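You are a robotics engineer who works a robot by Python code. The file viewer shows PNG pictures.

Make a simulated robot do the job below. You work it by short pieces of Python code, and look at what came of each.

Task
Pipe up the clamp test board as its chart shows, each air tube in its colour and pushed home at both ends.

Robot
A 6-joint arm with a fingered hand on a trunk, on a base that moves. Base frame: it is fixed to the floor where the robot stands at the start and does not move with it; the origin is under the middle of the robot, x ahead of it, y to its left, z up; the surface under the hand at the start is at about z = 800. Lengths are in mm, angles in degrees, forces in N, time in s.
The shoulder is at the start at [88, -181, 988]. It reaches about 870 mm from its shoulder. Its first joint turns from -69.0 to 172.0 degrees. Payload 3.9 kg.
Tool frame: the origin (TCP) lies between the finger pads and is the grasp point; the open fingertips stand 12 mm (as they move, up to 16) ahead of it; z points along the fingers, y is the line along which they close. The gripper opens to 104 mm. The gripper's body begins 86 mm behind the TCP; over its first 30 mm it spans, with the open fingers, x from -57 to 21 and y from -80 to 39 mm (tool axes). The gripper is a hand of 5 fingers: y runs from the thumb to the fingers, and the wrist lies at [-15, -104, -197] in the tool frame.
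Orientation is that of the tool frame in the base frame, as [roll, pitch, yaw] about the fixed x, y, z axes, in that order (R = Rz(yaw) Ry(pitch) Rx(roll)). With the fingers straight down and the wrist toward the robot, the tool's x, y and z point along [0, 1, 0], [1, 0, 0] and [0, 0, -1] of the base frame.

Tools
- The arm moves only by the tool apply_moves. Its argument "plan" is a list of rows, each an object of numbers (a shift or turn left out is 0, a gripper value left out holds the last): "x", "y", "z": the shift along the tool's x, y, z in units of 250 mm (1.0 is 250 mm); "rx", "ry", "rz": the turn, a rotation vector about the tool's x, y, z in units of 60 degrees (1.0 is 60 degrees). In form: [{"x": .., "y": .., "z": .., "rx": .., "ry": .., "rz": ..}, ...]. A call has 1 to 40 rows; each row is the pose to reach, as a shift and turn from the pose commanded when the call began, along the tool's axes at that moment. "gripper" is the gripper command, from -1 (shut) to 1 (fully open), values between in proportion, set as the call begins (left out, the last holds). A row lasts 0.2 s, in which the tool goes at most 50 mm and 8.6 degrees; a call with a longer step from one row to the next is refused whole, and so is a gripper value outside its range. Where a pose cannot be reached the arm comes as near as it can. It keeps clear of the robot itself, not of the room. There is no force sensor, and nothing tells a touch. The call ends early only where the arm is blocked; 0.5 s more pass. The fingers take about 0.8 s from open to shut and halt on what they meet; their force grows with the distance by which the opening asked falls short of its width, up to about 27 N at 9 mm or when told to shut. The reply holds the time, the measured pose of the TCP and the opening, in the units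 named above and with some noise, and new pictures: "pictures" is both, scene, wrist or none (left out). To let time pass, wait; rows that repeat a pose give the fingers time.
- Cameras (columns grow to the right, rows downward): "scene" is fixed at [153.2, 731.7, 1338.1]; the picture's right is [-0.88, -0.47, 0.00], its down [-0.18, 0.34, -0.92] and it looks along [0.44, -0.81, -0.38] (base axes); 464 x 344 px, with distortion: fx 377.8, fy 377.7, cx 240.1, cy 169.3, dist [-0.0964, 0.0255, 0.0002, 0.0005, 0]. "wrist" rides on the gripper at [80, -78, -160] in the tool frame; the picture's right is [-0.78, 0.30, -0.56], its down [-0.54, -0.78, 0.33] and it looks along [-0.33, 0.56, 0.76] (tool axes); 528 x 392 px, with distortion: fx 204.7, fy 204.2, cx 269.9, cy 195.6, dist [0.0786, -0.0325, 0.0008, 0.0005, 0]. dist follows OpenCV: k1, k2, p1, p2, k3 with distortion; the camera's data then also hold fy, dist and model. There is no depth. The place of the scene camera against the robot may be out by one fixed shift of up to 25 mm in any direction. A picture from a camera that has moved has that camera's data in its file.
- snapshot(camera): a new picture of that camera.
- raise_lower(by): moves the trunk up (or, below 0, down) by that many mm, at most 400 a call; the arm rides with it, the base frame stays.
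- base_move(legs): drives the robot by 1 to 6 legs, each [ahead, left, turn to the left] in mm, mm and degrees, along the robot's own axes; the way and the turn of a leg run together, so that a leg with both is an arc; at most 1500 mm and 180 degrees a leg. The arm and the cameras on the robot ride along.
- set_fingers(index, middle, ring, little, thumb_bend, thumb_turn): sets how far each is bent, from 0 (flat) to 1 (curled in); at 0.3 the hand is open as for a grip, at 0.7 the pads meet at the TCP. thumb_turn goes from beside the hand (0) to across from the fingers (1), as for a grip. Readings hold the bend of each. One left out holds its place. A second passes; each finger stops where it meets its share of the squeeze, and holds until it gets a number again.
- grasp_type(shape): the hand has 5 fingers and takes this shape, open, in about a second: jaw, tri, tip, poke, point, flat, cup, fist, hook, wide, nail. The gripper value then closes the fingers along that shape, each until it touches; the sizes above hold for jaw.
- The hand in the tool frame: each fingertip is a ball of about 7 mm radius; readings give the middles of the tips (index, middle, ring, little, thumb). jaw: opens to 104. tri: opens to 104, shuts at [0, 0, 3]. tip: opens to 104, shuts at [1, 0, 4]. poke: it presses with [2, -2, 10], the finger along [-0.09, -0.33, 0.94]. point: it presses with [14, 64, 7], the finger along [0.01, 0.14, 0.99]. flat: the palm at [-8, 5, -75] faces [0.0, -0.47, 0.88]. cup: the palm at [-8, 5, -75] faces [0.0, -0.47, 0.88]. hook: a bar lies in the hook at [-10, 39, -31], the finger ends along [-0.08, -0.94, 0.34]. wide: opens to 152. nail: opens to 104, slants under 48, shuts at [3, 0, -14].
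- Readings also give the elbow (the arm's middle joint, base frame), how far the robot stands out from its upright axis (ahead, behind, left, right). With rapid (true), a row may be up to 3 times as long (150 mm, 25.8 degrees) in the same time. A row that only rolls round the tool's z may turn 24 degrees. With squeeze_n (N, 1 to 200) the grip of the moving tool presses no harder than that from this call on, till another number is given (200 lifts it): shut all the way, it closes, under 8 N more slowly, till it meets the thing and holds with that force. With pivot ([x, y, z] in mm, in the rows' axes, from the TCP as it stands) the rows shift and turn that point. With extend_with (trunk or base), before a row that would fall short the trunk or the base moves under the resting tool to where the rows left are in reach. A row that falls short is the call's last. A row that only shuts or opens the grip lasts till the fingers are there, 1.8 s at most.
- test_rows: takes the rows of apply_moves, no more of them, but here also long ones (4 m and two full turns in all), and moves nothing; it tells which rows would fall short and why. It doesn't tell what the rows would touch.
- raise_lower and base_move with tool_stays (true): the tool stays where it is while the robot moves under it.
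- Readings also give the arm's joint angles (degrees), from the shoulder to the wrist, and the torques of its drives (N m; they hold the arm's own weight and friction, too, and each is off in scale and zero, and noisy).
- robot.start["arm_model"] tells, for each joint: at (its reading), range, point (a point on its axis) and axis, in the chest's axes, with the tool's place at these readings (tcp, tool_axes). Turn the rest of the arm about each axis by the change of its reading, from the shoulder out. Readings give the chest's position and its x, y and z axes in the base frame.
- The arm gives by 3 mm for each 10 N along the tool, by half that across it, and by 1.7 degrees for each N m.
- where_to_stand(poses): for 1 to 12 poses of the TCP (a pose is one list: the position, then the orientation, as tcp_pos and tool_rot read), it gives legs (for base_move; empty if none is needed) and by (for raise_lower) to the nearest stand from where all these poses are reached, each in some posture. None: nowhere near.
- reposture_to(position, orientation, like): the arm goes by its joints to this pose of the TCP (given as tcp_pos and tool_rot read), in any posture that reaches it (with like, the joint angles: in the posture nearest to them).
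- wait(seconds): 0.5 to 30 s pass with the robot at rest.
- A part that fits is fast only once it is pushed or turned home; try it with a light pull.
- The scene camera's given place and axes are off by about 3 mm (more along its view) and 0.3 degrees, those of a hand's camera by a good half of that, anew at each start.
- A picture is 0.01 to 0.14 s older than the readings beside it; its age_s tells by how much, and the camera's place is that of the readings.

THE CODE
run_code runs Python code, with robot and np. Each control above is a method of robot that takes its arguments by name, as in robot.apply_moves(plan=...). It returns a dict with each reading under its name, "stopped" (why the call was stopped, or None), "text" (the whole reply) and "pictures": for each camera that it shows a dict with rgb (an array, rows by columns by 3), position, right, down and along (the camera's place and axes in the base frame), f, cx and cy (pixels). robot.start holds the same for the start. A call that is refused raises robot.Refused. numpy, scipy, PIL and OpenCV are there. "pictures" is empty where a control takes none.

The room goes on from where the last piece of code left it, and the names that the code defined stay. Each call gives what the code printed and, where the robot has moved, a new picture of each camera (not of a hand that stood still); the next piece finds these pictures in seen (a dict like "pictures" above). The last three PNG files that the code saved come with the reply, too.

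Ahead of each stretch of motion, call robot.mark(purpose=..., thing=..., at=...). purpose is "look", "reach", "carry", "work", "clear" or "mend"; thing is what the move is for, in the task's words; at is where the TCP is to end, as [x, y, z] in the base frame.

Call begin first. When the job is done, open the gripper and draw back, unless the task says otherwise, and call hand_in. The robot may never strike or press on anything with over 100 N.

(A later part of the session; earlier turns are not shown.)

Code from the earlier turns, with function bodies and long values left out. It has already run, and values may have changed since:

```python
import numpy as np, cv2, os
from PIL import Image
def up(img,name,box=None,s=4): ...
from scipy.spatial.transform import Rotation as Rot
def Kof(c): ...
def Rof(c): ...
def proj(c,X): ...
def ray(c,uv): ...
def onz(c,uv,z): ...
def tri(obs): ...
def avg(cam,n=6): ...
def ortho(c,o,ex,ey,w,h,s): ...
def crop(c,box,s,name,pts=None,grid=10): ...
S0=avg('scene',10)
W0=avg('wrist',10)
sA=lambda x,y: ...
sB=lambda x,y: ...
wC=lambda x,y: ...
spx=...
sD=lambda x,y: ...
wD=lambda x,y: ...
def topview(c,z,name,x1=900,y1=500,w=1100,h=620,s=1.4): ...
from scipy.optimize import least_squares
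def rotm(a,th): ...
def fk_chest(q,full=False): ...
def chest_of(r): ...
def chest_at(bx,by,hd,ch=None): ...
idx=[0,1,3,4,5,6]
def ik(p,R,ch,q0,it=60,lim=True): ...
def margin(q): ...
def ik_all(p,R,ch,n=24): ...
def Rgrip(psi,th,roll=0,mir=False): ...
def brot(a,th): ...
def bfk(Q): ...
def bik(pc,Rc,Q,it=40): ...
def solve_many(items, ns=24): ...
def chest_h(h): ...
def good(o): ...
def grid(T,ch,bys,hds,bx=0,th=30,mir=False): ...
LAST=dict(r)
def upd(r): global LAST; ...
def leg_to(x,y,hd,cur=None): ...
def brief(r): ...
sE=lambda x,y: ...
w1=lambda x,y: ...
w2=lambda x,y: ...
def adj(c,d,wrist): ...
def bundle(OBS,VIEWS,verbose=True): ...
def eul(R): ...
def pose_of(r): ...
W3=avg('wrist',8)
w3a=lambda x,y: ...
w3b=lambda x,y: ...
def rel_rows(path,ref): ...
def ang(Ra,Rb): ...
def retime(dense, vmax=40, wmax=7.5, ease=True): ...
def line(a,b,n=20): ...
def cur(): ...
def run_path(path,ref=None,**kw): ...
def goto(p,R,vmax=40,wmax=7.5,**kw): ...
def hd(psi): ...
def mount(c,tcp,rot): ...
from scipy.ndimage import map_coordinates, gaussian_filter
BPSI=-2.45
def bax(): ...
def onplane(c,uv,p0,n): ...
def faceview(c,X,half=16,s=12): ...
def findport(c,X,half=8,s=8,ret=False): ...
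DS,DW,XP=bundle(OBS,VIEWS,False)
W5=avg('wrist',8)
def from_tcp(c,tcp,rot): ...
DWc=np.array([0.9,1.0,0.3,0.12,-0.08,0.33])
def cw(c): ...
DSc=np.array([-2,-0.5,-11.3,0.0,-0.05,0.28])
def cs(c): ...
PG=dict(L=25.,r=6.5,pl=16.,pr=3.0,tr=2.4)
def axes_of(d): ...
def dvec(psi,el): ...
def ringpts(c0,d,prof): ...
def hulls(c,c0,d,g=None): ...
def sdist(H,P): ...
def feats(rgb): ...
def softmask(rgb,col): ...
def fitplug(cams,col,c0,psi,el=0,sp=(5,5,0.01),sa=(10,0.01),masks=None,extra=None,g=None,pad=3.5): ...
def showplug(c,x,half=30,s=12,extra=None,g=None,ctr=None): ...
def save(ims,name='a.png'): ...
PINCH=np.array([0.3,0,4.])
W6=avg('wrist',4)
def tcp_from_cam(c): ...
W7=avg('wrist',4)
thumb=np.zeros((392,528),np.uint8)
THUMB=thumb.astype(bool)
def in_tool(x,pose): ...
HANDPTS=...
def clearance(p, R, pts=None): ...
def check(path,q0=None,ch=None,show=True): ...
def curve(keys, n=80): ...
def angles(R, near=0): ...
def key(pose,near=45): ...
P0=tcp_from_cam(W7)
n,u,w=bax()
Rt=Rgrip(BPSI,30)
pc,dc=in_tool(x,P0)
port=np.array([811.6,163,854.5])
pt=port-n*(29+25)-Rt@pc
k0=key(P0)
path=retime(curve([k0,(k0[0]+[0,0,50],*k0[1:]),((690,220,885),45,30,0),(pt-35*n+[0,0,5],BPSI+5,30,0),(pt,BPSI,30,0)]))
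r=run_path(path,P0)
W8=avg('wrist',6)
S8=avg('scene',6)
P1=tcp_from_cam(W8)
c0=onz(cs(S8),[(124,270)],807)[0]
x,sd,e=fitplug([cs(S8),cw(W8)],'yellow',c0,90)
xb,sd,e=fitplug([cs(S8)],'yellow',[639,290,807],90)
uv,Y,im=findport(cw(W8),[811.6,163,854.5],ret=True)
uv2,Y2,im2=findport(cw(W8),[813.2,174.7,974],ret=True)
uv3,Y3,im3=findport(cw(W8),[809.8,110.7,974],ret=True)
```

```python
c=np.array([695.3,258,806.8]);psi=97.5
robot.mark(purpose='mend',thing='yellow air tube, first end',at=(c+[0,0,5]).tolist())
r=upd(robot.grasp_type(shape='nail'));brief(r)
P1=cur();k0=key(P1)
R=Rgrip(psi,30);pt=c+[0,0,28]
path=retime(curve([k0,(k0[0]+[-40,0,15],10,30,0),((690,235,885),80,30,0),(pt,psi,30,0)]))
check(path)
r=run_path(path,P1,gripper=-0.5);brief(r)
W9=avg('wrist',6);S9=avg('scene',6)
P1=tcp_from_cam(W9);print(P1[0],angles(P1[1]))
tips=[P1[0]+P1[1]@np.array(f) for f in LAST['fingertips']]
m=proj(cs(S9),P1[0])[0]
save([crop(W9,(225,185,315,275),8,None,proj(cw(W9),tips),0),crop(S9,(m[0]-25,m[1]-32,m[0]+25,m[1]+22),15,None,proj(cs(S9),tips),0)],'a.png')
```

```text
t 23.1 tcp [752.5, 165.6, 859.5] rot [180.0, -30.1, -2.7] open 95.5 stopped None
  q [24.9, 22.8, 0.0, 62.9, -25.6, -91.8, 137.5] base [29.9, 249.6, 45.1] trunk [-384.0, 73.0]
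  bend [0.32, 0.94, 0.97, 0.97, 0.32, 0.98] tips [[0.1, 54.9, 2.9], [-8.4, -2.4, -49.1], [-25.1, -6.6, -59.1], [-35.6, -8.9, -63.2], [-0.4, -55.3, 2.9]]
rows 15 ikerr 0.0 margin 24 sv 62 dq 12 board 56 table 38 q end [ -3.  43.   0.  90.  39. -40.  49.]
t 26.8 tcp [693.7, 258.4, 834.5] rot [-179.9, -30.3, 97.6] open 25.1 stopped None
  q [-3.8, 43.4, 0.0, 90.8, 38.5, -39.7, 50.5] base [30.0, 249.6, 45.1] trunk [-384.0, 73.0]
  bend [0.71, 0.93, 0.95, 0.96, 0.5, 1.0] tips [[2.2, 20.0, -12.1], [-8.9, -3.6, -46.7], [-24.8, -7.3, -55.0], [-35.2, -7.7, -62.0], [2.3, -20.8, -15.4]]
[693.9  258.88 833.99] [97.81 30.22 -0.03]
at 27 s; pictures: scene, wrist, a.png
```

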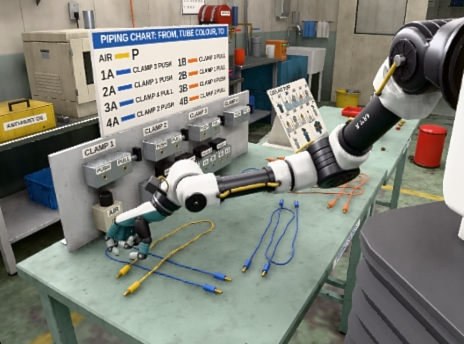

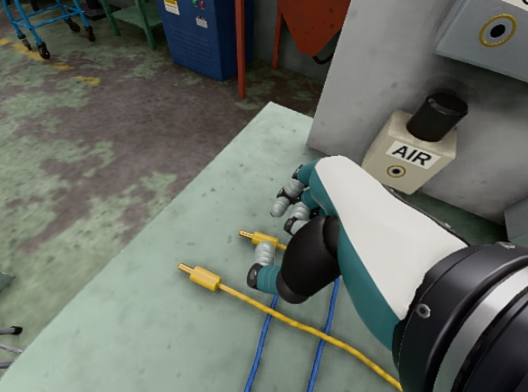

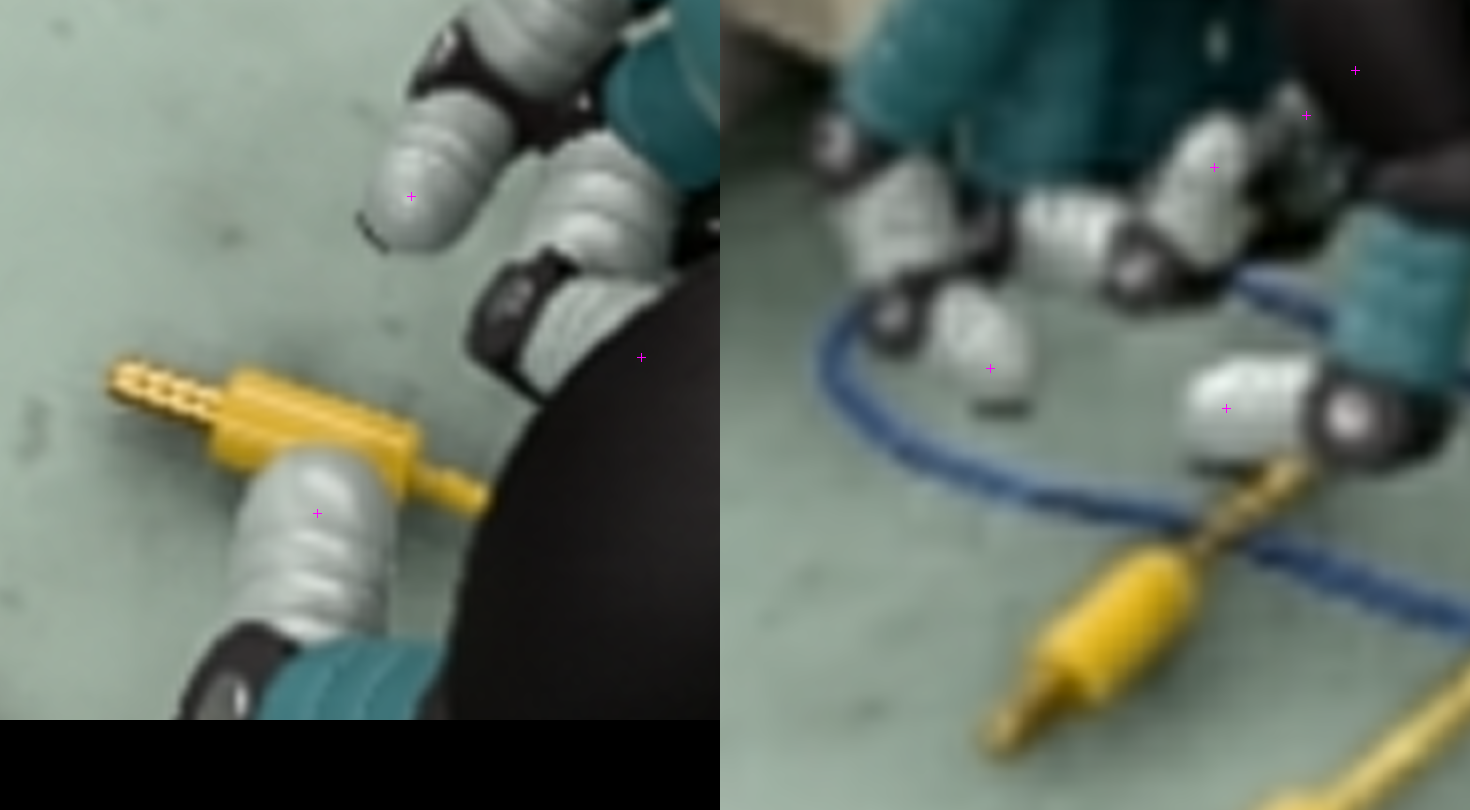

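```python
x,sd,e=fitplug([cw(W9),cs(S9)],'yellow',[695.3,258,806.8],97.5);print(x,sd,e)
r=upd(robot.grasp_type(shape='tip'))
P1=cur()
c=np.array([x[0],x[1],806.5]);psi=96.5;R=Rgrip(psi,30)
pg=c-0.5*hd(psi)-R@PINCH;print(pg)
path=line(P1,(pg+[0,0,12],R),7)[1:]+[(pg+[0,0,z],R) for z in (8,4,1,-0.5)]
r=run_path(path,P1,gripper=-0.48);brief(r);print(r['joint torques'])
W10=avg('wrist',4);S10=avg('scene',6)
def look(W,S,name='a.png'):
    P1=tcp_from_cam(W);print('cam tcp',P1[0],angles(P1[1]))
    tips=[P1[0]+P1[1]@np.array(f) for f in LAST['fingertips']];print('index',tips[0],'thumb',tips[4])
    ims=[crop(W,(220,190,300,270),9,None,proj(cw(W),tips),0)]
    if S is not None:
        m=proj(cs(S),P1[0])[0];ims.append(crop(S,(m[0]-22,m[1]-24,m[0]+22,m[1]+18),17,None,proj(cs(S),tips),0))
    save(ims,name)
look(W10,S10)
```

```text
[697.32 258.44 806.8  100.44   0.  ] [0.08 0.12 0.01 0.3  0.01] 0.31605354412508324
[697.63 255.7  809.81]
t 30.1 tcp [698.1, 255.6, 812.1] rot [-180.0, -29.9, 96.7] open 27.4 stopped None
  q [-1.7, 40.3, 0.0, 86.1, 37.6, -38.3, 47.3] base [29.9, 249.6, 45.1] trunk [-384.0, 73.0]
  bend [0.6, 0.93, 0.95, 0.96, 0.59, 1.0] tips [[0.2, 19.1, 3.7], [-8.9, -3.6, -46.7], [-24.6, -6.4, -56.5], [-35.2, -7.7, -62.0], [0.2, -21.1, 3.2]]
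[6.38, 10.01, 0.22, 3.72, -0.6, 0.34, -0.13]
cam tcp [698.51 255.34 811.87] [96.75 29.86  0.  ]
index [717.24 259.59 808.76] thumb [677.35 254.61 809.2 ]
at 30 s; pictures: scene, wrist, a.png
```

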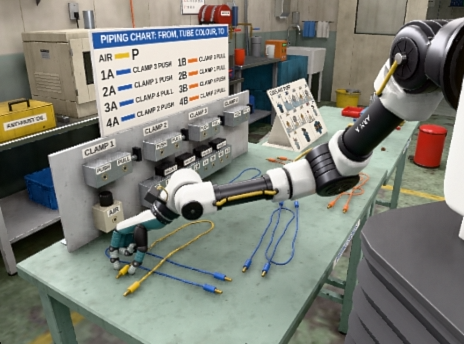

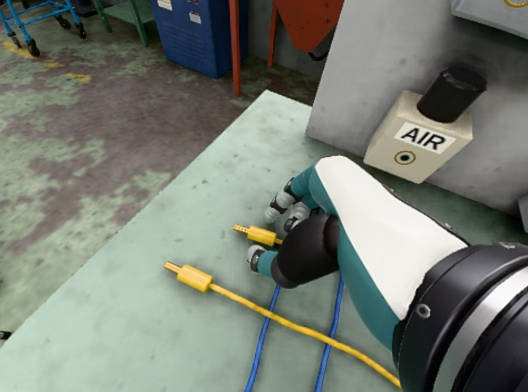

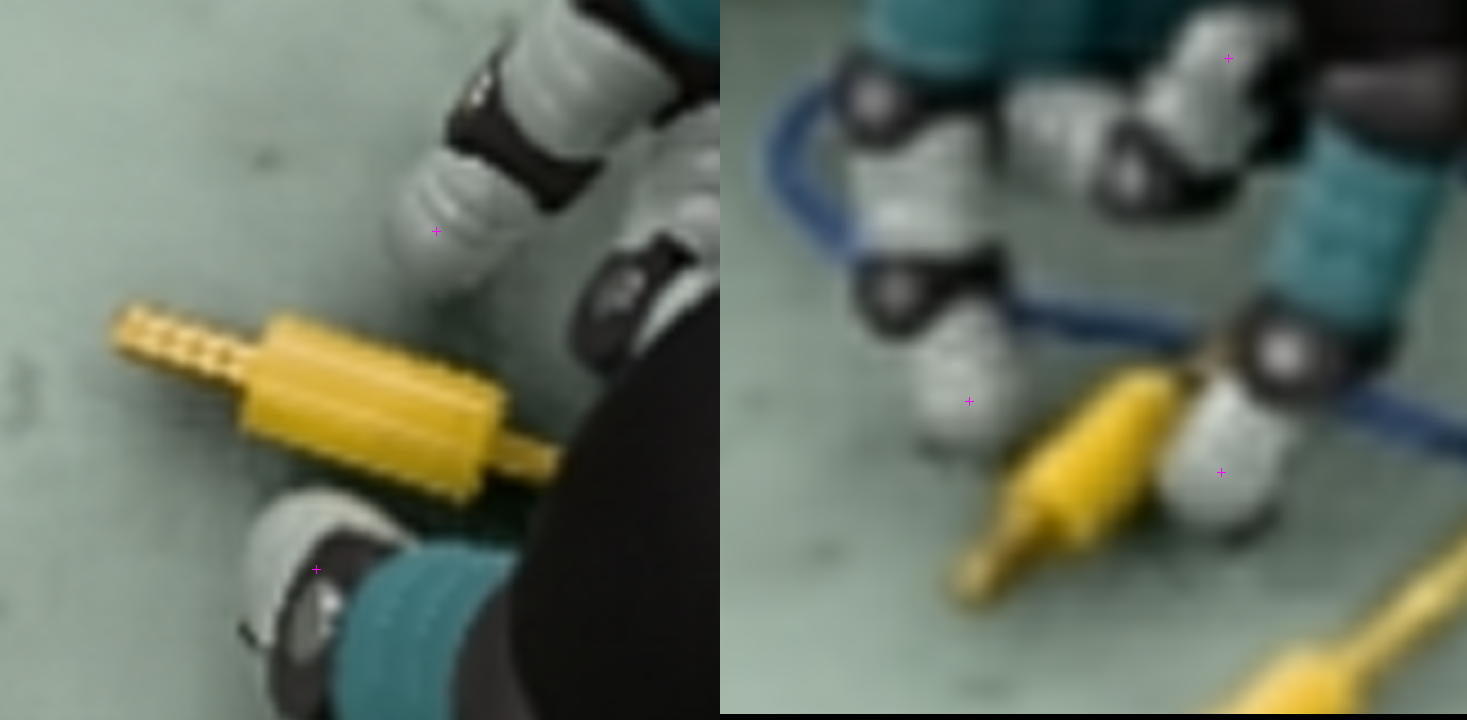

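```python
x,sd,e=fitplug([cw(W10)],'yellow',[695.3,258,807.5],97.5);print(x,sd,e)
r=upd(robot.apply_moves(plan=[dict(x=0)]*4,gripper=-1,squeeze_n=10));brief(r);print(r['joint torques'])
W11=avg('wrist',4);S11=avg('scene',6)
look(W11,S11)
```

```text
[695.63 256.43 807.5   97.93   0.  ] [0.07 0.11 0.01 0.28 0.01] 0.19459182788804427
t 31.5 tcp [697.7, 255.9, 811.7] rot [-180.0, -30.1, 96.7] open 8.9 stopped None
  q [-1.7, 40.3, 0.0, 86.0, 37.7, -38.3, 47.3] base [29.9, 249.6, 45.1] trunk [-384.0, 73.0]
  bend [0.68, 0.93, 0.96, 0.96, 0.66, 1.0] tips [[0.6, 9.2, 4.3], [-8.9, -3.6, -46.7], [-24.6, -6.4, -56.5], [-37.3, -7.4, -62.3], [1.7, -12.7, 3.2]]
[6.66, 9.76, -0.09, 3.57, -1.05, 0.52, -0.15]
cam tcp [698.2  255.66 811.59] [96.74 29.91  0.07]
index [707.02 259.39 808.16] thumb [685.22 257.22 809.68]
at 31 s; pictures: scene, wrist, a.png
```

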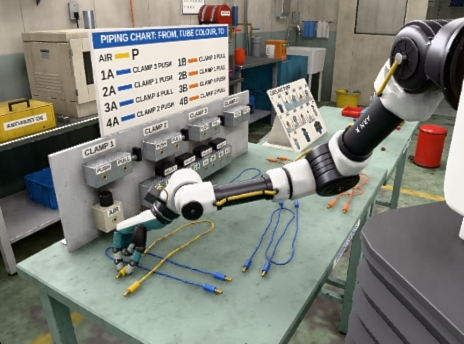

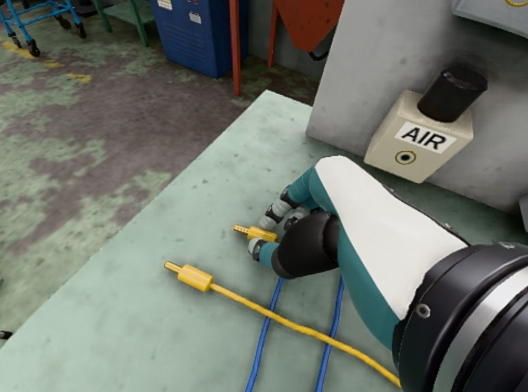

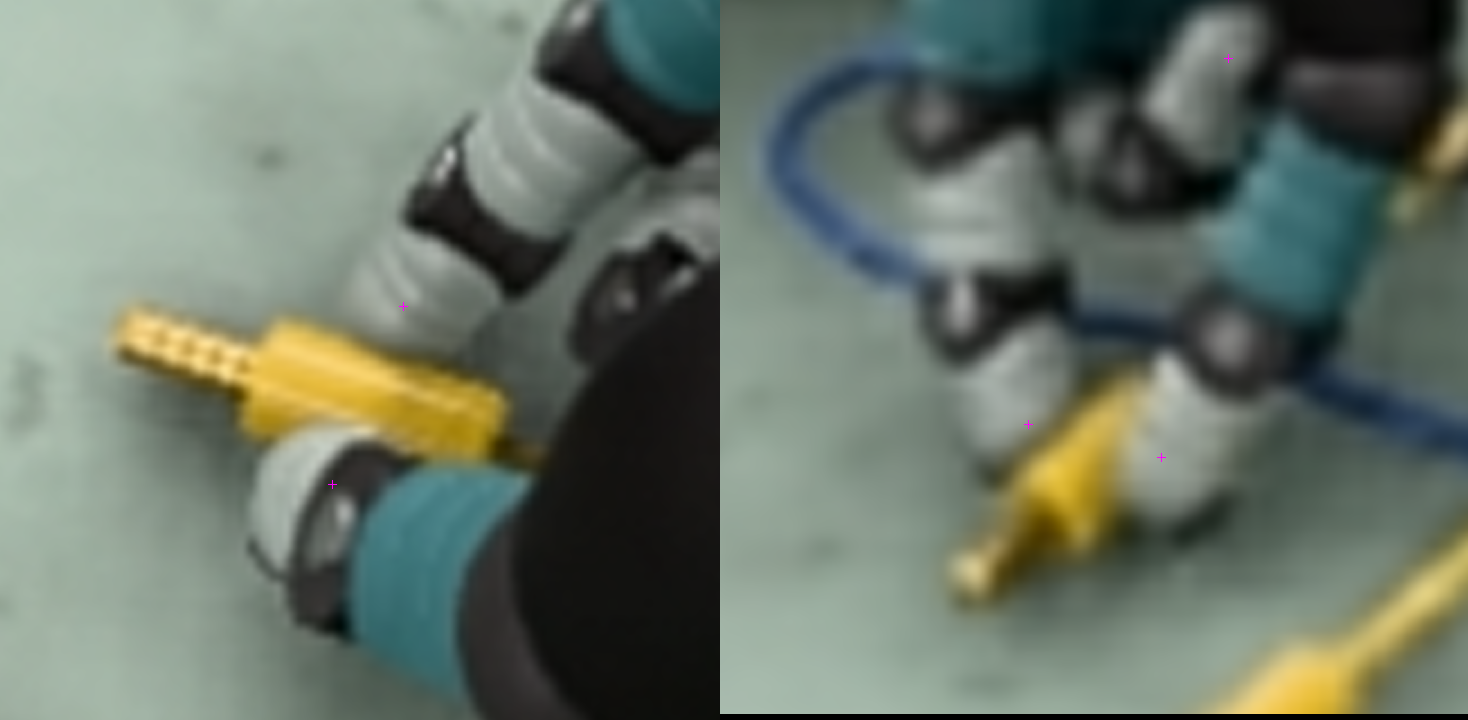

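```python
P1=tcp_from_cam(W11)
path=[(P1[0]+[0,0,z],P1[1]) for z in (5,13,22,30)]
r=run_path(path,P1);brief(r);print(r['joint torques'])
W12=avg('wrist',4);S12=avg('scene',6)
look(W12,S12)
```

```text
t 33.0 tcp [697.4, 255.6, 838.6] rot [179.9, -29.8, 96.6] open 7.7 stopped None
  q [-3.6, 43.9, 0.0, 91.0, 37.4, -40.3, 52.2] base [29.9, 249.6, 45.1] trunk [-384.0, 73.0]
  bend [0.68, 0.99, 1.0, 1.0, 0.66, 1.0] tips [[0.6, 9.2, 4.3], [-8.1, -2.8, -55.3], [-25.2, -5.1, -62.6], [-35.7, -6.3, -68.7], [1.2, -13.1, 4.0]]
[8.52, 11.65, 0.11, 4.79, -0.87, 0.77, -0.06]
cam tcp [698.99 255.5  839.74] [96.7  29.76 -0.14]
index [707.83 259.21 836.33] thumb [685.64 256.98 836.84]
at 33 s; pictures: scene, wrist, a.png
```

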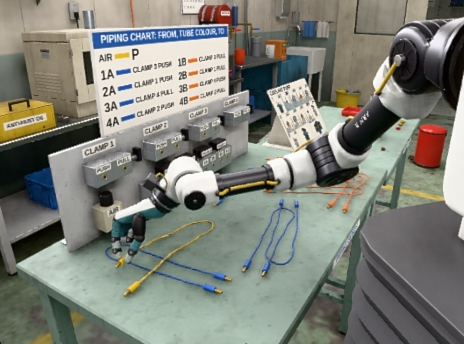

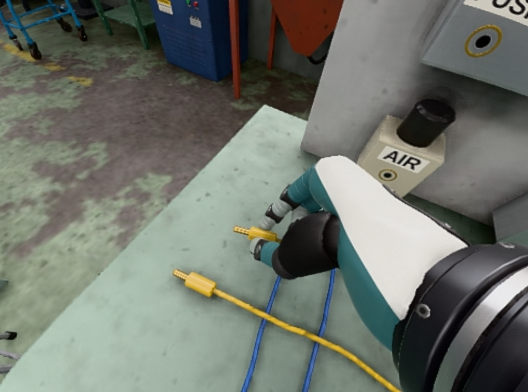

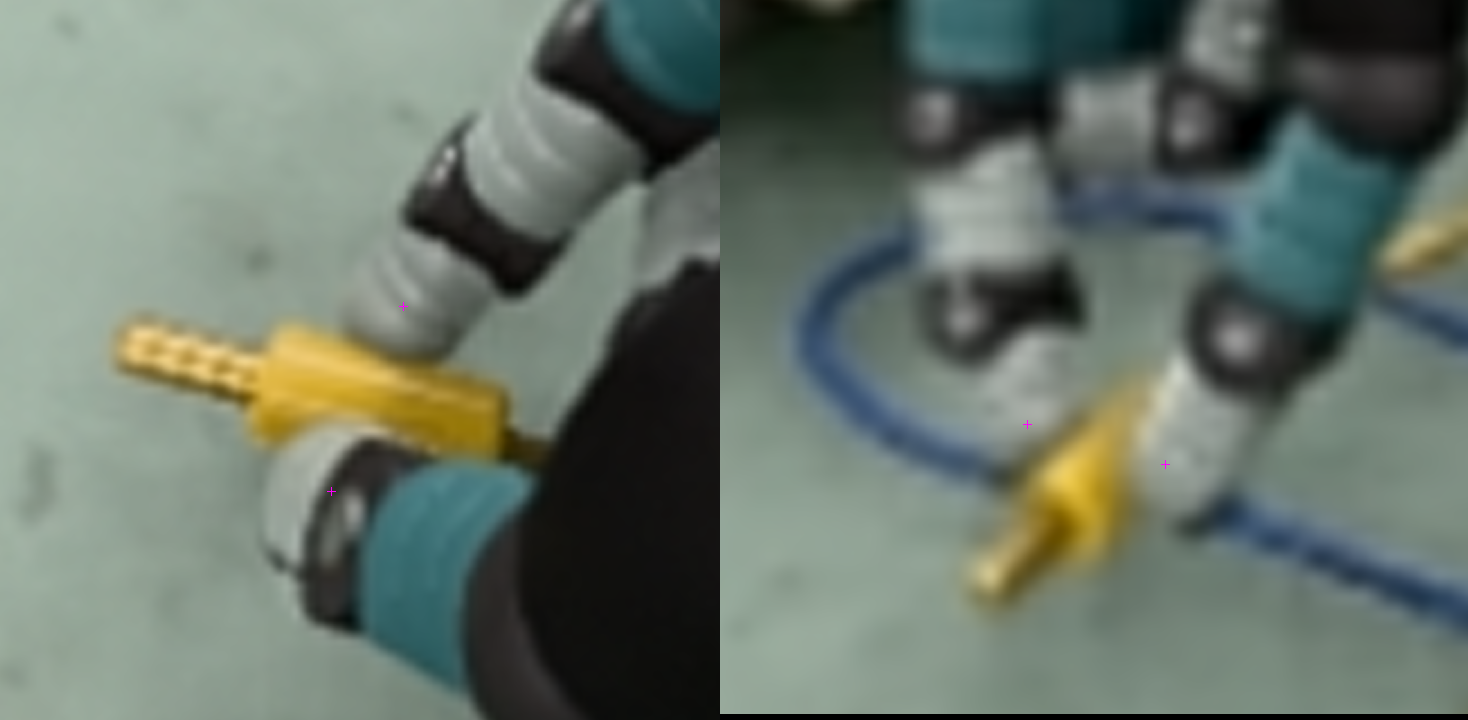

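```python
from scipy.special import erfc
def chroma(rgb):
    f=rgb.astype(float);return np.stack([f[...,0]-f[...,1],f[...,2]-f[...,1]],-1)
def diskmask(shape,disks):
    yy,xx=np.mgrid[:shape[0],:shape[1]];m=np.zeros(shape[:2],bool)
    for (u,v),r_ in disks:m|=np.hypot(xx-u,yy-v)<r_
    return m
def fingermask(c,pose,tips=None,index=True,grow=1.5):
    p,R=pose;tips=np.array(tips or LAST['fingertips']);D=[]
    def add(q,r_):
        X=p+R@np.array(q);D.append((proj(c,X)[0],r_*c['f']/((X-c['position'])@c['along'])+grow))
    t=tips[4];i=tips[0]
    for s,r_ in [(0,7.5),(.33,8),(.66,9),(1,10.5),(1.5,11),(2,12),(2.6,13)]:add(t+s*np.array([0.5,-10,-18]),r_)
    if index:
        for s,r_ in [(0,7),(.5,7.5),(1,8.5)]:add(i+s*np.array([2,9,-16]),r_)
    return diskmask(c['rgb'].shape,D)
def fit2(cams,c0,psi,el=0,sp=(5,5,0.01),sa=(10,0.01),masks=None,extra=None,g=None,pad=3.0,coarse=True,col=None):
    c0=np.array(c0,float);x0=np.r_[c0,psi,el];x=x0.copy();sig=np.r_[sp,sa]
    Cs=[chroma(c['rgb']) for c in cams]
    for it,(pd,bl) in enumerate(([(pad+5,2.2)] if coarse else [])+[(pad+1,1.2),(pad,0.85)]):
        data=[]
        for ci,c in enumerate(cams):
            d=dvec(x[3],x[4]);Hs=hulls(c,x[:3],d,g);al=np.concatenate(Hs)
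            lo=np.maximum(np.floor(al.min(0)-pd-1),0).astype(int);hi=np.minimum(np.ceil(al.max(0)+pd+1),np.array(c['rgb'].shape[1::-1])-1).astype(int)
            xx,yy=np.meshgrid(np.arange(lo[0],hi[0]+1),np.arange(lo[1],hi[1]+1));P=np.c_[xx.ravel(),yy.ravel()]
            k=np.minimum(sdist(Hs[0],P),sdist(Hs[1],P))<pd
            if masks and masks[ci] is not None:k&=~masks[ci][P[:,1],P[:,0]]
            P=P[k];C=Cs[ci]
            if bl>1:C=gaussian_filter(C,(np.sqrt(bl**2-.72),)*2+(0,))
            data.append((c,P,C[P[:,1],P[:,0]]))
        def f(y):
            xx=x0+y;out=[];d=dvec(xx[3],xx[4])
            for c,P,C in data:
                Hs=hulls(c,xx[:3],d,g);s=[0.5*erfc(sdist(H,P)/bl/1.414) for H in Hs]
                bd=np.maximum(s[0],s[2])
                if (xx[:3]-c['position'])@d<-13: A=np.c_[bd*(1-s[1]),s[1],np.ones(len(P))]
                else: A=np.c_[bd,np.clip(s[1]+s[0],0,1)-s[0],np.ones(len(P))]
                co=np.linalg.solve(A.T@A+1e-3*np.eye(3),A.T@C);out.append((A@co-C).ravel()/25)
            out.append(y/sig)
            if extra is not None:out.append(np.atleast_1d(extra(xx)))
            return np.concatenate(out)
        s=least_squares(f,x-x0+1e-3*sig,x_scale=np.minimum(sig,1),max_nfev=40);x=x0+s.x
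    sd=np.sqrt(np.diag(np.linalg.inv(s.jac.T@s.jac)))
    return x,sd,np.sqrt(np.mean(s.fun**2))*25
for L,r_,pl,pr in [(26,6.6,16,3),(25,6.5,16,3),(26,6.5,15,3),(24,6.5,16,3),(25,6,16,3),(26,6,16,3),(25,6.5,17,3),(25,6.25,16,2.75),(25,7,16,3)]:
    g=dict(PG,L=L,r=r_,pl=pl,pr=pr);o=fit2([cw(W6)],[639,290,807.5],91.5,g=g);o2=fit2([cw(W10)],[639,290,807.5],91.5,g=g);print(L,r_,pl,pr,o[0],o[2],o2[0],o2[2])
```

```text
26 6.6 16 3 [639.19 289.62 807.5   91.71   0.  ] 9.3604144298174 [639.27 289.58 807.5   91.69   0.  ] 10.03524390723095
25 6.5 16 3 [639.18 289.63 807.5   91.67  -0.  ] 8.615898320418976 [639.26 289.6  807.5   91.69   0.  ] 9.323589078788078
26 6.5 15 3 [639.18 289.71 807.5   91.73   0.  ] 9.301994651811002 [639.26 289.73 807.5   91.7    0.  ] 10.048474171950337
24 6.5 16 3 [639.16 289.67 807.5   91.58  -0.  ] 9.169556614813356 [639.24 289.6  807.5   91.66   0.  ] 9.605155405033674
25 6 16 3 [639.14 289.61 807.5   91.65  -0.  ] 9.181973716853689 [639.19 289.59 807.5   91.6    0.  ] 10.19251175718844
26 6 16 3 [639.14 289.61 807.5   91.65   0.  ] 9.637606801235723 [639.2  289.56 807.5   91.62  -0.  ] 10.528457811663946
25 6.5 17 3 [639.19 289.47 807.5   91.7   -0.  ] 8.691389546609402 [639.26 289.45 807.5   91.66  -0.  ] 9.283733738044067
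25 6.25 16 2.75 [639.16 289.62 807.5   91.68  -0.  ] 8.475338118356145 [639.22 289.61 807.5   91.67   0.  ] 9.318150039144383
25 7 16 3 [639.21 289.62 807.5   91.7   -0.  ] 10.950465809116155 [639.3  289.6  807.5   91.78   0.  ] 11.306629282879648
at 33 s; pictures: none, as the robot has not moved
```

```python
PG.update(L=25.,r=6.35,pl=16.4,pr=2.9);TIP=PG['L']/2+PG['pl']
def rep(x,pose,label=''):
    pc,dc=in_tool(x,pose);R30=Rgrip(0,30)
    dl=R30@dc
    print(label,'centre',pc,'tip',pc+TIP*dc,'| level frame: tip',R30@(pc+TIP*dc),'yaw %.1f el %.1f'%(np.degrees(np.arctan2(dl[1],dl[0])),np.degrees(np.arcsin(dl[2]))))
    return pc,dc
# on the table, before and after closing
Pa=tcp_from_cam(W10);xa,sd,e=fit2([cw(W10)],[695.6,256.4,807.5],97.5,masks=[fingermask(cw(W10),Pa,[[0.2,19.1,3.7]]*4+[[0.2,-21.1,3.2]])]);print(xa,e);rep(xa,Pa)
Pb=tcp_from_cam(W11);tb=[[0.6,9.2,4.3]]*4+[[1.7,-12.7,3.2]];xb,sd,e=fit2([cw(W11)],xa[:3],97.5,masks=[fingermask(cw(W11),Pb,tb)]);print(xb,e);rep(xb,Pb)
xb2,sd,e=fit2([cw(W11),cs(S11)],xa[:3],97.5,sp=(5,5,5),sa=(10,10),masks=[fingermask(cw(W11),Pb,tb),fingermask(cs(S11),Pb,tb,False,0.5)],coarse=False);print(xb2,sd,e);rep(xb2,Pb)
Pc=tcp_from_cam(W12);ms=[fingermask(cw(W12),Pc),fingermask(cs(S12),Pc,None,False,0.5)]
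xc,sd,e=fit2([cw(W12),cs(S12)],xa[:3]+Pc[0]-Pa[0],97.5,sp=(5,5,5),sa=(10,10),masks=ms,coarse=False);print(xc,sd,e);rep(xc,Pc)
def masked(c,m):
    c=dict(c);im=c['rgb'].copy();im[m]=(im[m]*0.6+np.array([0,0,100])).astype(np.uint8);c['rgb']=im;return c
save([showplug(masked(cw(W12),ms[0]),xc),showplug(masked(cs(S12),ms[1]),xc,18,20)])
```

```text
[695.9  256.88 807.5   97.99   0.  ] 7.177299504076837
 centre [-0.58 -2.41  4.71] tip [24.48 -3.03 19.09] | level frame: tip [30.75  3.03 -4.3 ] yaw 1.2 el 0.1
[694.61 256.8  807.5   95.67  -0.  ] 9.92626547954537
 centre [-0.7  -3.43  4.33] tip [24.35 -2.88 18.73] | level frame: tip [30.45  2.88 -4.05] yaw -1.1 el 0.1
[695.05 256.96 806.4   95.31  -0.97] [0.21 0.11 0.44 0.56 1.19] 8.90873843446588
 centre [-1.15 -2.96  5.34] tip [23.65 -2.24 20.16] | level frame: tip [30.56  2.24 -5.64] yaw -1.4 el -0.9
[698.14 257.33 830.28 100.97   1.58] [0.22 0.14 0.46 0.69 1.44] 9.536361891219101
 centre [-3.04 -0.66  9.17] tip [22.37 -2.81 22.77] | level frame: tip [30.76  2.81 -8.53] yaw 4.3 el 1.8
at 33 s; pictures: a.png
```

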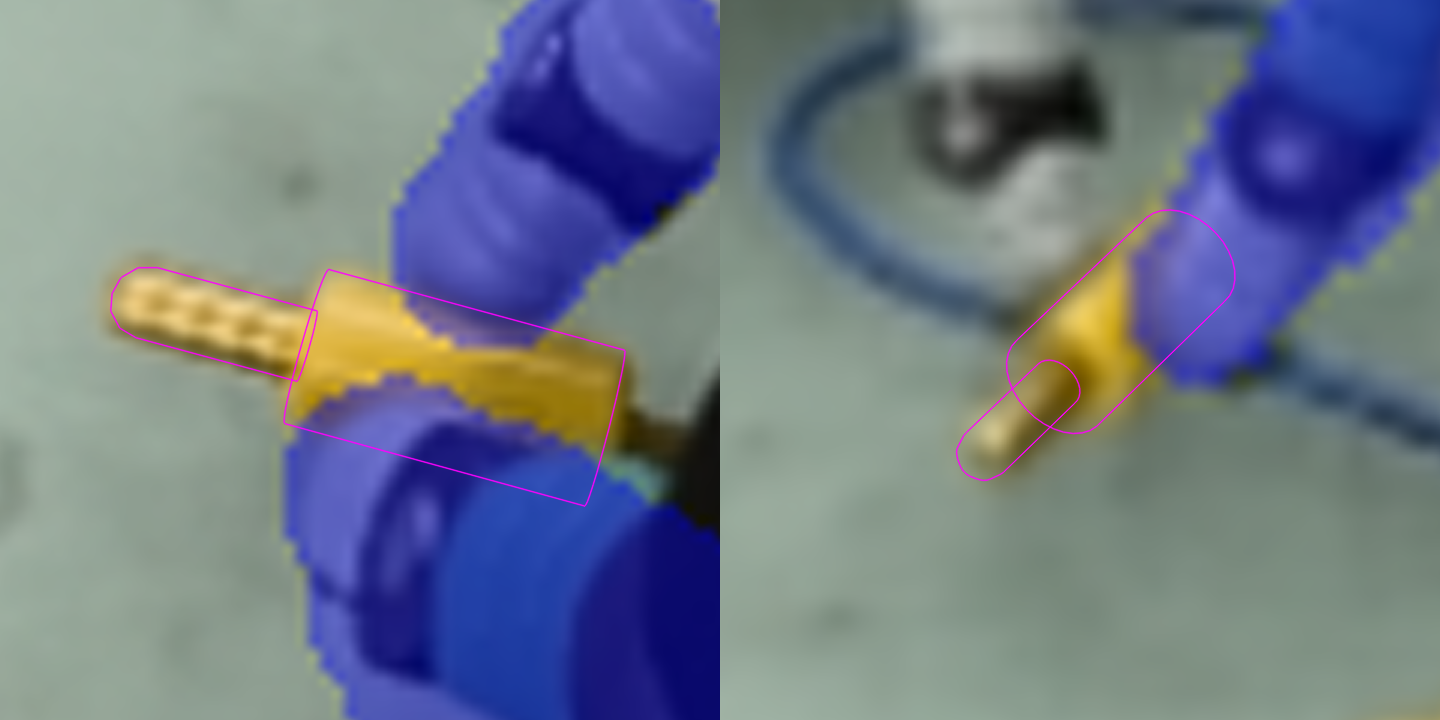

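```python
def track(A,B,ctr,rad,guess=(0,0),mode='rgb'):
    fa=A['rgb'].astype(float) if mode=='rgb' else chroma(A['rgb']);fb=B['rgb'].astype(float) if mode=='rgb' else chroma(B['rgb'])
    fa=gaussian_filter(fa,(.6,.6,0));fb=gaussian_filter(fb,(.6,.6,0))
    yy,xx=np.mgrid[-rad:rad+.1:.5,-rad:rad+.1:.5];k=np.hypot(xx,yy)<=rad;xx=xx[k]+ctr[0];yy=yy[k]+ctr[1]
    sm=lambda f,dx,dy:np.stack([map_coordinates(f[...,i],[yy+dy,xx+dx],order=3,mode='nearest') for i in range(f.shape[2])],1)
    a=sm(fa,0,0);a-=a.mean(0);a/=a.std()
    def f(d):
        b=sm(fb,*d);b-=b.mean(0);return (b/b.std()-a).ravel()
    s=least_squares(f,np.array(guess,float)+.01,diff_step=None);return s.x,np.sqrt(np.mean(s.fun**2))
dB=dvec(xb[3],0);g0=proj(cs(S12),Pc[0])[0]-proj(cs(S11),Pb[0])[0]
for nm,X,rad,md in [('pin',xb[:3]+22*dB,5,'c'),('front',xb[:3]+11*dB,5,'c'),('thumbIP',Pb[0]+Pb[1]@[2,-23,-15],4,'rgb'),('indexDIP',Pb[0]+Pb[1]@[3,18,-12],4,'rgb'),('thumbMCP',Pb[0]+Pb[1]@[5,-38,-45],6,'rgb')]:
    u=proj(cs(S11),X)[0];pr=proj(cs(S12),Pc[0]+Pc[1]@Pb[1].T@(X-Pb[0]))[0]-u
    d,e=track(S11,S12,u,rad,pr,md);print(nm,'scene',d-pr,round(e,2),'wrist',track(W11,W12,proj(cw(W11),X)[0],rad+3,(0,0),md))
X=xb[:3]+22*dB
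for ax in np.eye(3): print(ax,proj(cs(S11),X+Rgrip(96.7,30)@Rgrip(0,30).T@ax)[0]-proj(cs(S11),X)[0],proj(cw(W11),X+Rgrip(96.7,30)@Rgrip(0,30).T@ax)[0]-proj(cw(W11),X)[0])
```

```text
pin scene [0.85 0.7 ] 0.12 wrist (array([0.27, 1.11]), np.float64(0.15865795554306525))
front scene [0.6 0.7] 0.13 wrist (array([0.48, 0.56]), np.float64(0.14329975218046395))
thumbIP scene [ 0.33 -0.05] 0.36 wrist (array([ 1.02, -0.82]), np.float64(0.22624493801289133))
indexDIP scene [0.31 0.16] 0.22 wrist (array([-0.08, -0.15]), np.float64(0.0847540376398397))
thumbMCP scene [0.7  0.37] 0.56 wrist (array([-0.09, -0.8 ]), np.float64(0.2781862094614501))
[1. 0. 0.] [-0.29  0.27] [-0.98 -0.33]
[0. 1. 0.] [0.37 0.12] [-0.4   0.92]
[0. 0. 1.] [-0.06 -0.37] [-0.02 -0.44]
at 33 s; pictures: none, as the robot has not moved
```

```python
R30=Rgrip(0,30)
pc=np.array([-1.15,-2.96,5.34])+R30.T@np.array([-0.5,-0.3,-1.2]);dc=R30.T@dvec(0.5,-0.5)
n,u,w=bax();Rt=Rgrip(BPSI-0.5,30)
port=np.array([811.6,162.2,854.5]);pt=port-n*(TIP+18)-Rt@pc
P0=Pc;k0=key(P0)
path=retime(curve([k0,(k0[0]+[0,-15,25],85,30,0),((705,200,875),35,30,0),(pt-25*n+[0,0,3],BPSI+3,30,0),(pt,BPSI-0.5,30,0)]))
check(path)
robot.mark(purpose='carry',thing='yellow air tube, first end, to AIR',at=pt.tolist())
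r=run_path(path,P0);brief(r);print(pt)
W13=avg('wrist',6)
for nm,X in [('pin',xb[:3]+22*dB),('front',xb[:3]+11*dB)]:print(nm,track(W12,W13,proj(cw(W11),X)[0],8,(0,0),'c'))
Pd=tcp_from_cam(W13);print(Pd[0],angles(Pd[1]))
save([crop(W12,(215,195,295,275),9,None,None,0),crop(W13,(195,185,295,275),8,None,None,0)],'a.png')
```

```text
rows 15 ikerr 0.0 margin 25 sv 65 dq 13 board 37 table 50 q end [ 27.  23.   0.  58. -25. -90. 137.]
t 36.4 tcp [762.3, 161.5, 861.2] rot [-179.8, -29.8, -3.0] open 8.6 stopped None
  q [26.7, 23.6, 0.0, 60.1, -24.9, -90.6, 137.2] base [29.9, 249.6, 45.1] trunk [-384.0, 73.0]
  bend [0.69, 0.99, 1.0, 1.0, 0.66, 1.0] tips [[0.6, 9.2, 4.3], [-8.1, -2.8, -55.3], [-25.2, -5.1, -62.6], [-35.7, -6.3, -68.7], [0.8, -11.3, 2.9]]
[763.43 161.61 860.9 ]
pin (array([-0.22, -0.93]), np.float64(0.15264618321431472))
front (array([-0.56, -0.62]), np.float64(0.30227675043755614))
[762.72 160.68 860.49] [-2.87 29.73  0.19]
at 36 s; pictures: scene, wrist, a.png
```

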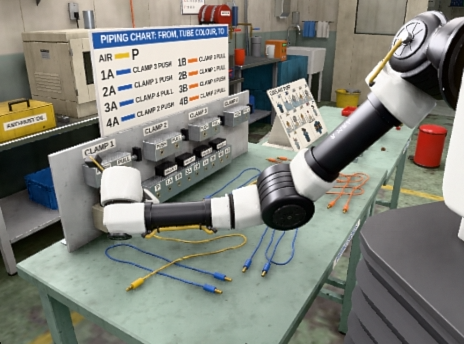

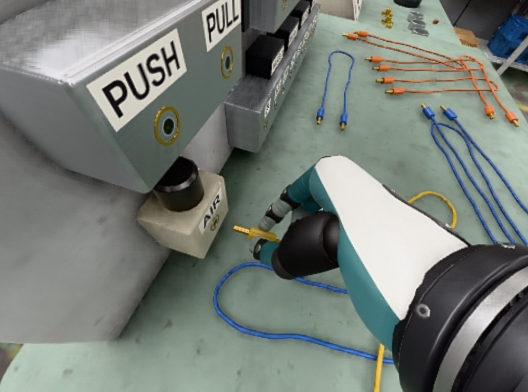

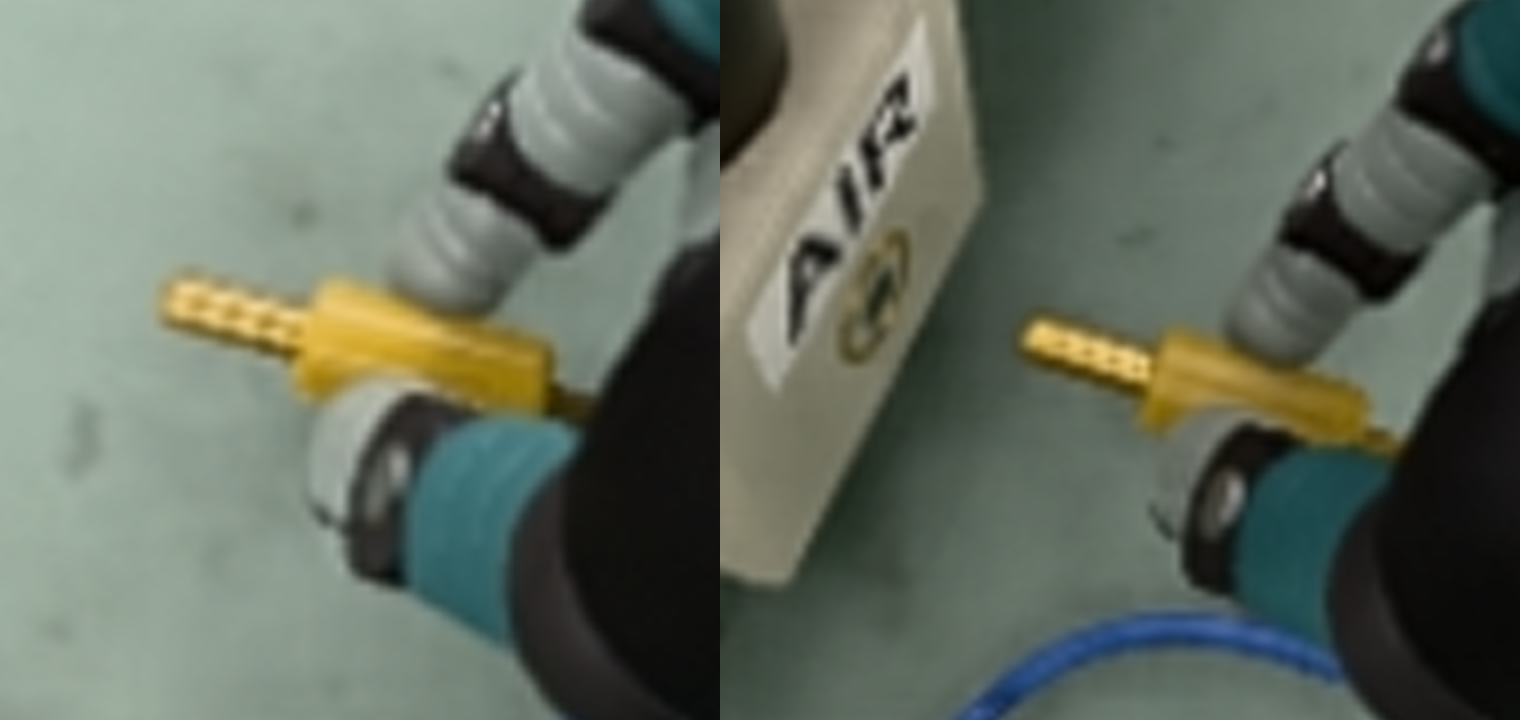

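```python
LOW=['P','1A','1B','2A','2B','3A','3B','4A','4B'];UP=['C1PUSH','C1PULL','C2PUSH','C2PULL','C3PUSH','C3PULL','C4PUSH','C4PULL'];PN=['AIR']+LOW+UP
PORT={k:XP[k].copy() for k in PN}
for k in PN:PORT[k][2]=854.5 if k not in UP else 974.3
hm=np.zeros((392,528),np.uint8)
cv2.fillPoly(hm,[np.array([[225,315],[228,265],[250,230],[255,200],[272,170],[325,150],[350,155],[410,198],[475,238],[528,238],[528,392],[372,392],[335,300],[280,310]],np.int32)],1);HANDM=hm.astype(bool)
def port_obs(c,ports=None,minres=0.16,half=4):
    out={};ims=[]
    for k in ports or PN:
        X=PORT[k];uv=proj(c,X)[0]
        if not(12<uv[0]<c['rgb'].shape[1]-12 and 12<uv[1]<c['rgb'].shape[0]-12):continue
        if c['rgb'].shape[1]==528 and HANDM[int(uv[1]),int(uv[0])]:continue
        n,u,w=bax();J=np.array([proj(c,X+u)[0]-uv,proj(c,X+w)[0]-uv]);sv=np.linalg.svd(J,compute_uv=False)
        if sv[1]<minres:continue
        uv2,Y,im=findport(c,X,half,ret=True)
        if np.isfinite(uv2).all():
            out[k]=uv2;im=cv2.resize(im,(110,110));cv2.putText(im,k,(2,12),0,.4,(255,255,0),1);ims.append(im)
    return out,ims
BV={'W0':cw(W0),'W3':cw(W3),'W5':cw(W5),'W6':cw(W6),'W8':cw(W8),'W9':cw(W9),'W10':cw(W10),'W12':cw(W12),'W13':cw(W13)}
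BO={};rows=[]
for v,c in BV.items():
    BO[v],ims=port_obs(c,half=6 if v=='W0' else 4)
    if ims:
        cv2.putText(ims[0],v,(2,105),0,.5,(255,0,0),1);row=np.hstack(ims)[:,:1540];rows.append(np.pad(row,((0,0),(0,1540-row.shape[1]),(0,0))))
Image.fromarray(np.vstack(rows)).save('a.png')
```

```text
at 36 s; pictures: a.png
```

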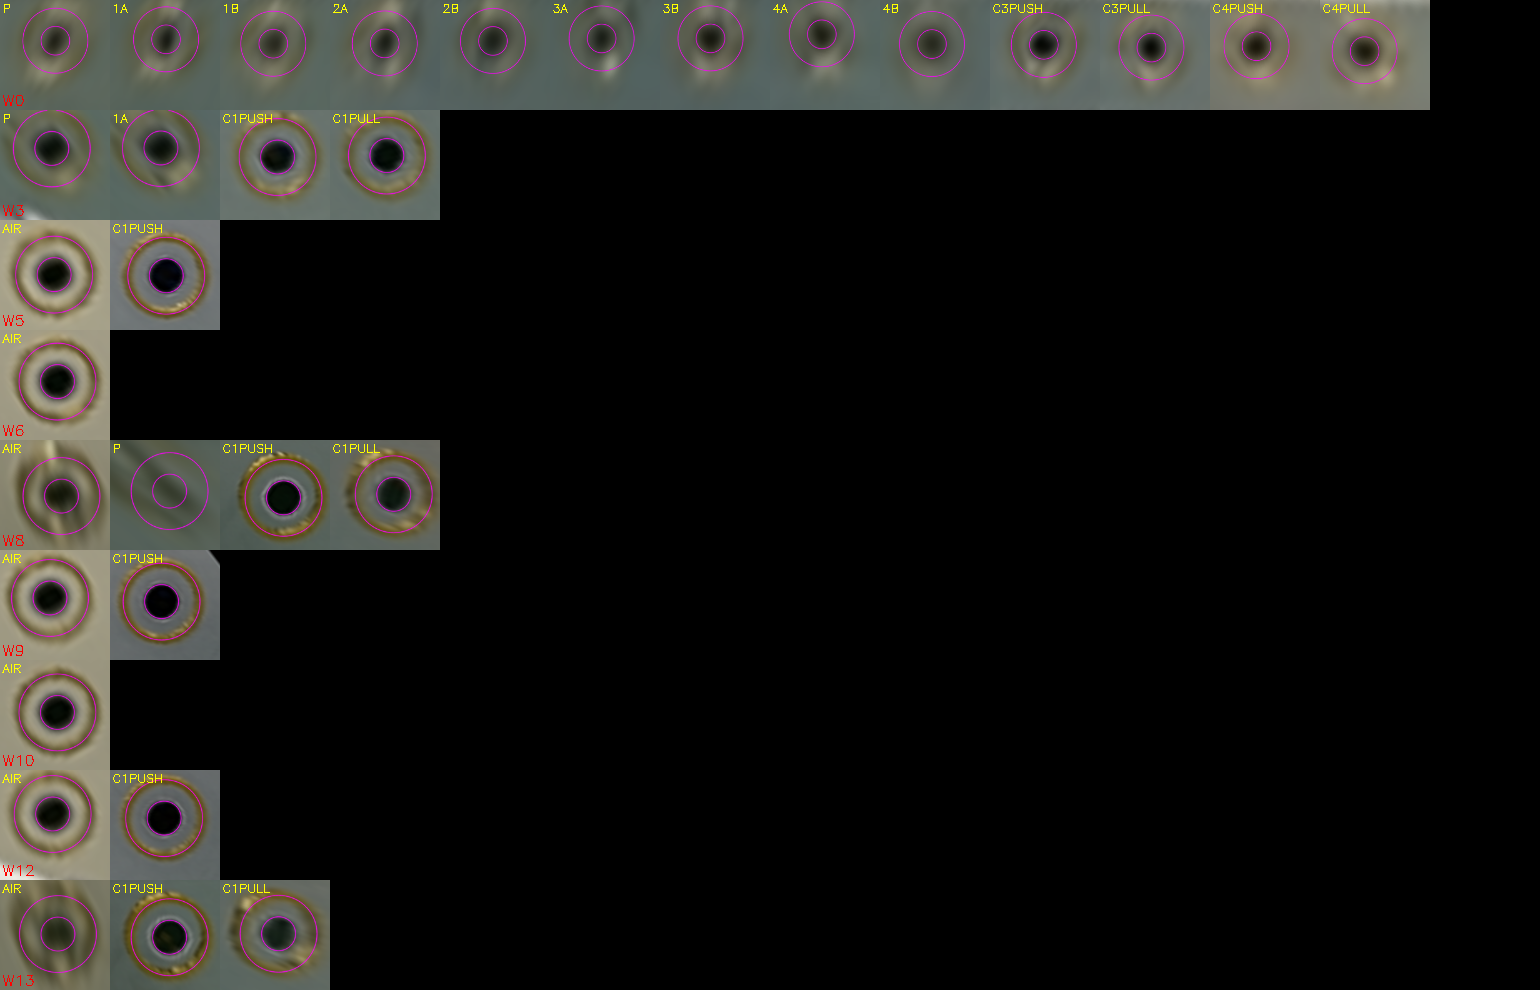

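```python
BO['W8'].pop('P',None)
RAW={'W0':W0,'W3':W3,'W5':W5,'W6':W6,'W8':W8,'W9':W9,'W10':W10,'W12':W12,'W13':W13}
def board_ports(b):
    # b: x0,y0,psi,zlow,zup,nAIR,nUP,zAIR,uAIR,u1A,dAB,pitch,uC1,dC,pitchC
    n=hd(b[2]);u=hd(b[2]+90);o=np.array([b[0],b[1],0]);Z=np.array([0,0,1.]);D={}
    D['P']=o+b[3]*Z;D['AIR']=o+b[8]*u+b[5]*n+(b[3]+b[7])*Z
    for i in range(4):
        D['%dA'%(i+1)]=o+(b[9]-i*b[11])*u+b[3]*Z;D['%dB'%(i+1)]=D['%dA'%(i+1)]-b[10]*u
        D['C%dPUSH'%(i+1)]=o+(b[12]-i*b[14])*u+b[6]*n+b[4]*Z;D['C%dPULL'%(i+1)]=D['C%dPUSH'%(i+1)]-b[13]*u
    return D
B0=np.array([804,3,-2.6,854.5,974.3,0,0,0,160,-48,42,90,172,64,200.])
def board_fit(tie=0.5,verbose=True):
    vn=[v for v in RAW if BO.get(v)];nb=len(B0)
    def f(x):
        D=board_ports(x[:nb]);dw=x[nb:nb+6];ds=x[nb+6:nb+12];out=[]
        for i,v in enumerate(vn):
            c=adj(RAW[v],dw+x[nb+12+6*i:nb+18+6*i],True);ks=list(BO[v])
            out.append((proj(c,[D[k] for k in ks])-np.array([BO[v][k] for k in ks])).ravel()/0.2)
        out.append((proj(adj(S0,ds,False),[D[k] for k in spx])-np.array(list(spx.values()))).ravel()/0.25)
        out+=[(dw-DWc)/[1,1,1.5,.15,.15,.15],(ds-DSc)/[3,3,3,.2,.2,.2],(x[nb+12:].reshape(-1,6)/[.9,.9,.9,.15,.15,.15]).ravel(),x[5:8]/tie]
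        return np.concatenate(out)
    s=least_squares(f,np.r_[B0,DWc,DSc,np.zeros(6*len(vn))],loss='soft_l1');sd=np.sqrt(np.diag(np.linalg.inv(s.jac.T@s.jac)))
    if verbose:
        print(s.x[:nb]);print(sd[:nb]);print('dw',s.x[nb:nb+6],'ds',s.x[nb+6:nb+12],'rms',np.sqrt(np.mean(s.fun**2)))
    return s.x[:nb],s.x[nb:nb+6],s.x[nb+6:nb+12],{v:s.x[nb:nb+6]+s.x[nb+12+6*i:nb+18+6*i] for i,v in enumerate(vn)}
b,dw,ds,dv=board_fit(3)
b,dw,ds,dv=board_fit(0.2)
for v in dv:print(v,dv[v]-dw)
```

```text
[803.92   3.95  -2.63 855.41 974.75   0.44   0.48  -0.67 159.4  -48.99  41.6   89.72 171.3   64.   199.35]
[0.95 1.02 0.12 1.55 1.35 0.72 0.53 0.87 0.81 0.28 0.31 0.21 0.8  0.28 0.43]
dw [ 0.75  1.15  0.18  0.24 -0.    0.32] ds [ -1.7   -1.57 -11.79   0.01  -0.04   0.27] rms 0.3740934233799239
[804.21   3.64  -2.59 855.22 974.89  -0.02   0.06  -0.03 159.75 -49.02  41.61  89.75 171.62  63.95 199.5 ]
[0.78 0.93 0.12 1.54 1.34 0.18 0.19 0.19 0.64 0.28 0.31 0.21 0.67 0.26 0.39]
dw [ 0.85  1.12  0.21  0.23 -0.02  0.33] ds [ -1.95  -1.76 -11.92  -0.    -0.02   0.25] rms 0.3814768891902359
W0 [ 0.06  0.29  0.02  0.05  0.01 -0.01]
W3 [-0.22  0.25  0.65  0.03  0.09  0.01]
W5 [ 0.17 -0.48 -0.36 -0.04 -0.06  0.04]
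W6 [-0.15 -0.37  0.03 -0.04  0.02  0.03]
W8 [-0.3   0.14 -0.2   0.05 -0.01 -0.01]
W9 [ 0.3   0.32 -0.34  0.02 -0.04 -0.03]
W10 [-0.14 -0.47  0.01 -0.04  0.01  0.03]
W12 [-0.07  0.44  0.18  0.05  0.02 -0.02]
W13 [ 0.32 -0.07  0.05  0.01  0.04 -0.03]
at 36 s; pictures: none, as the robot has not moved
```

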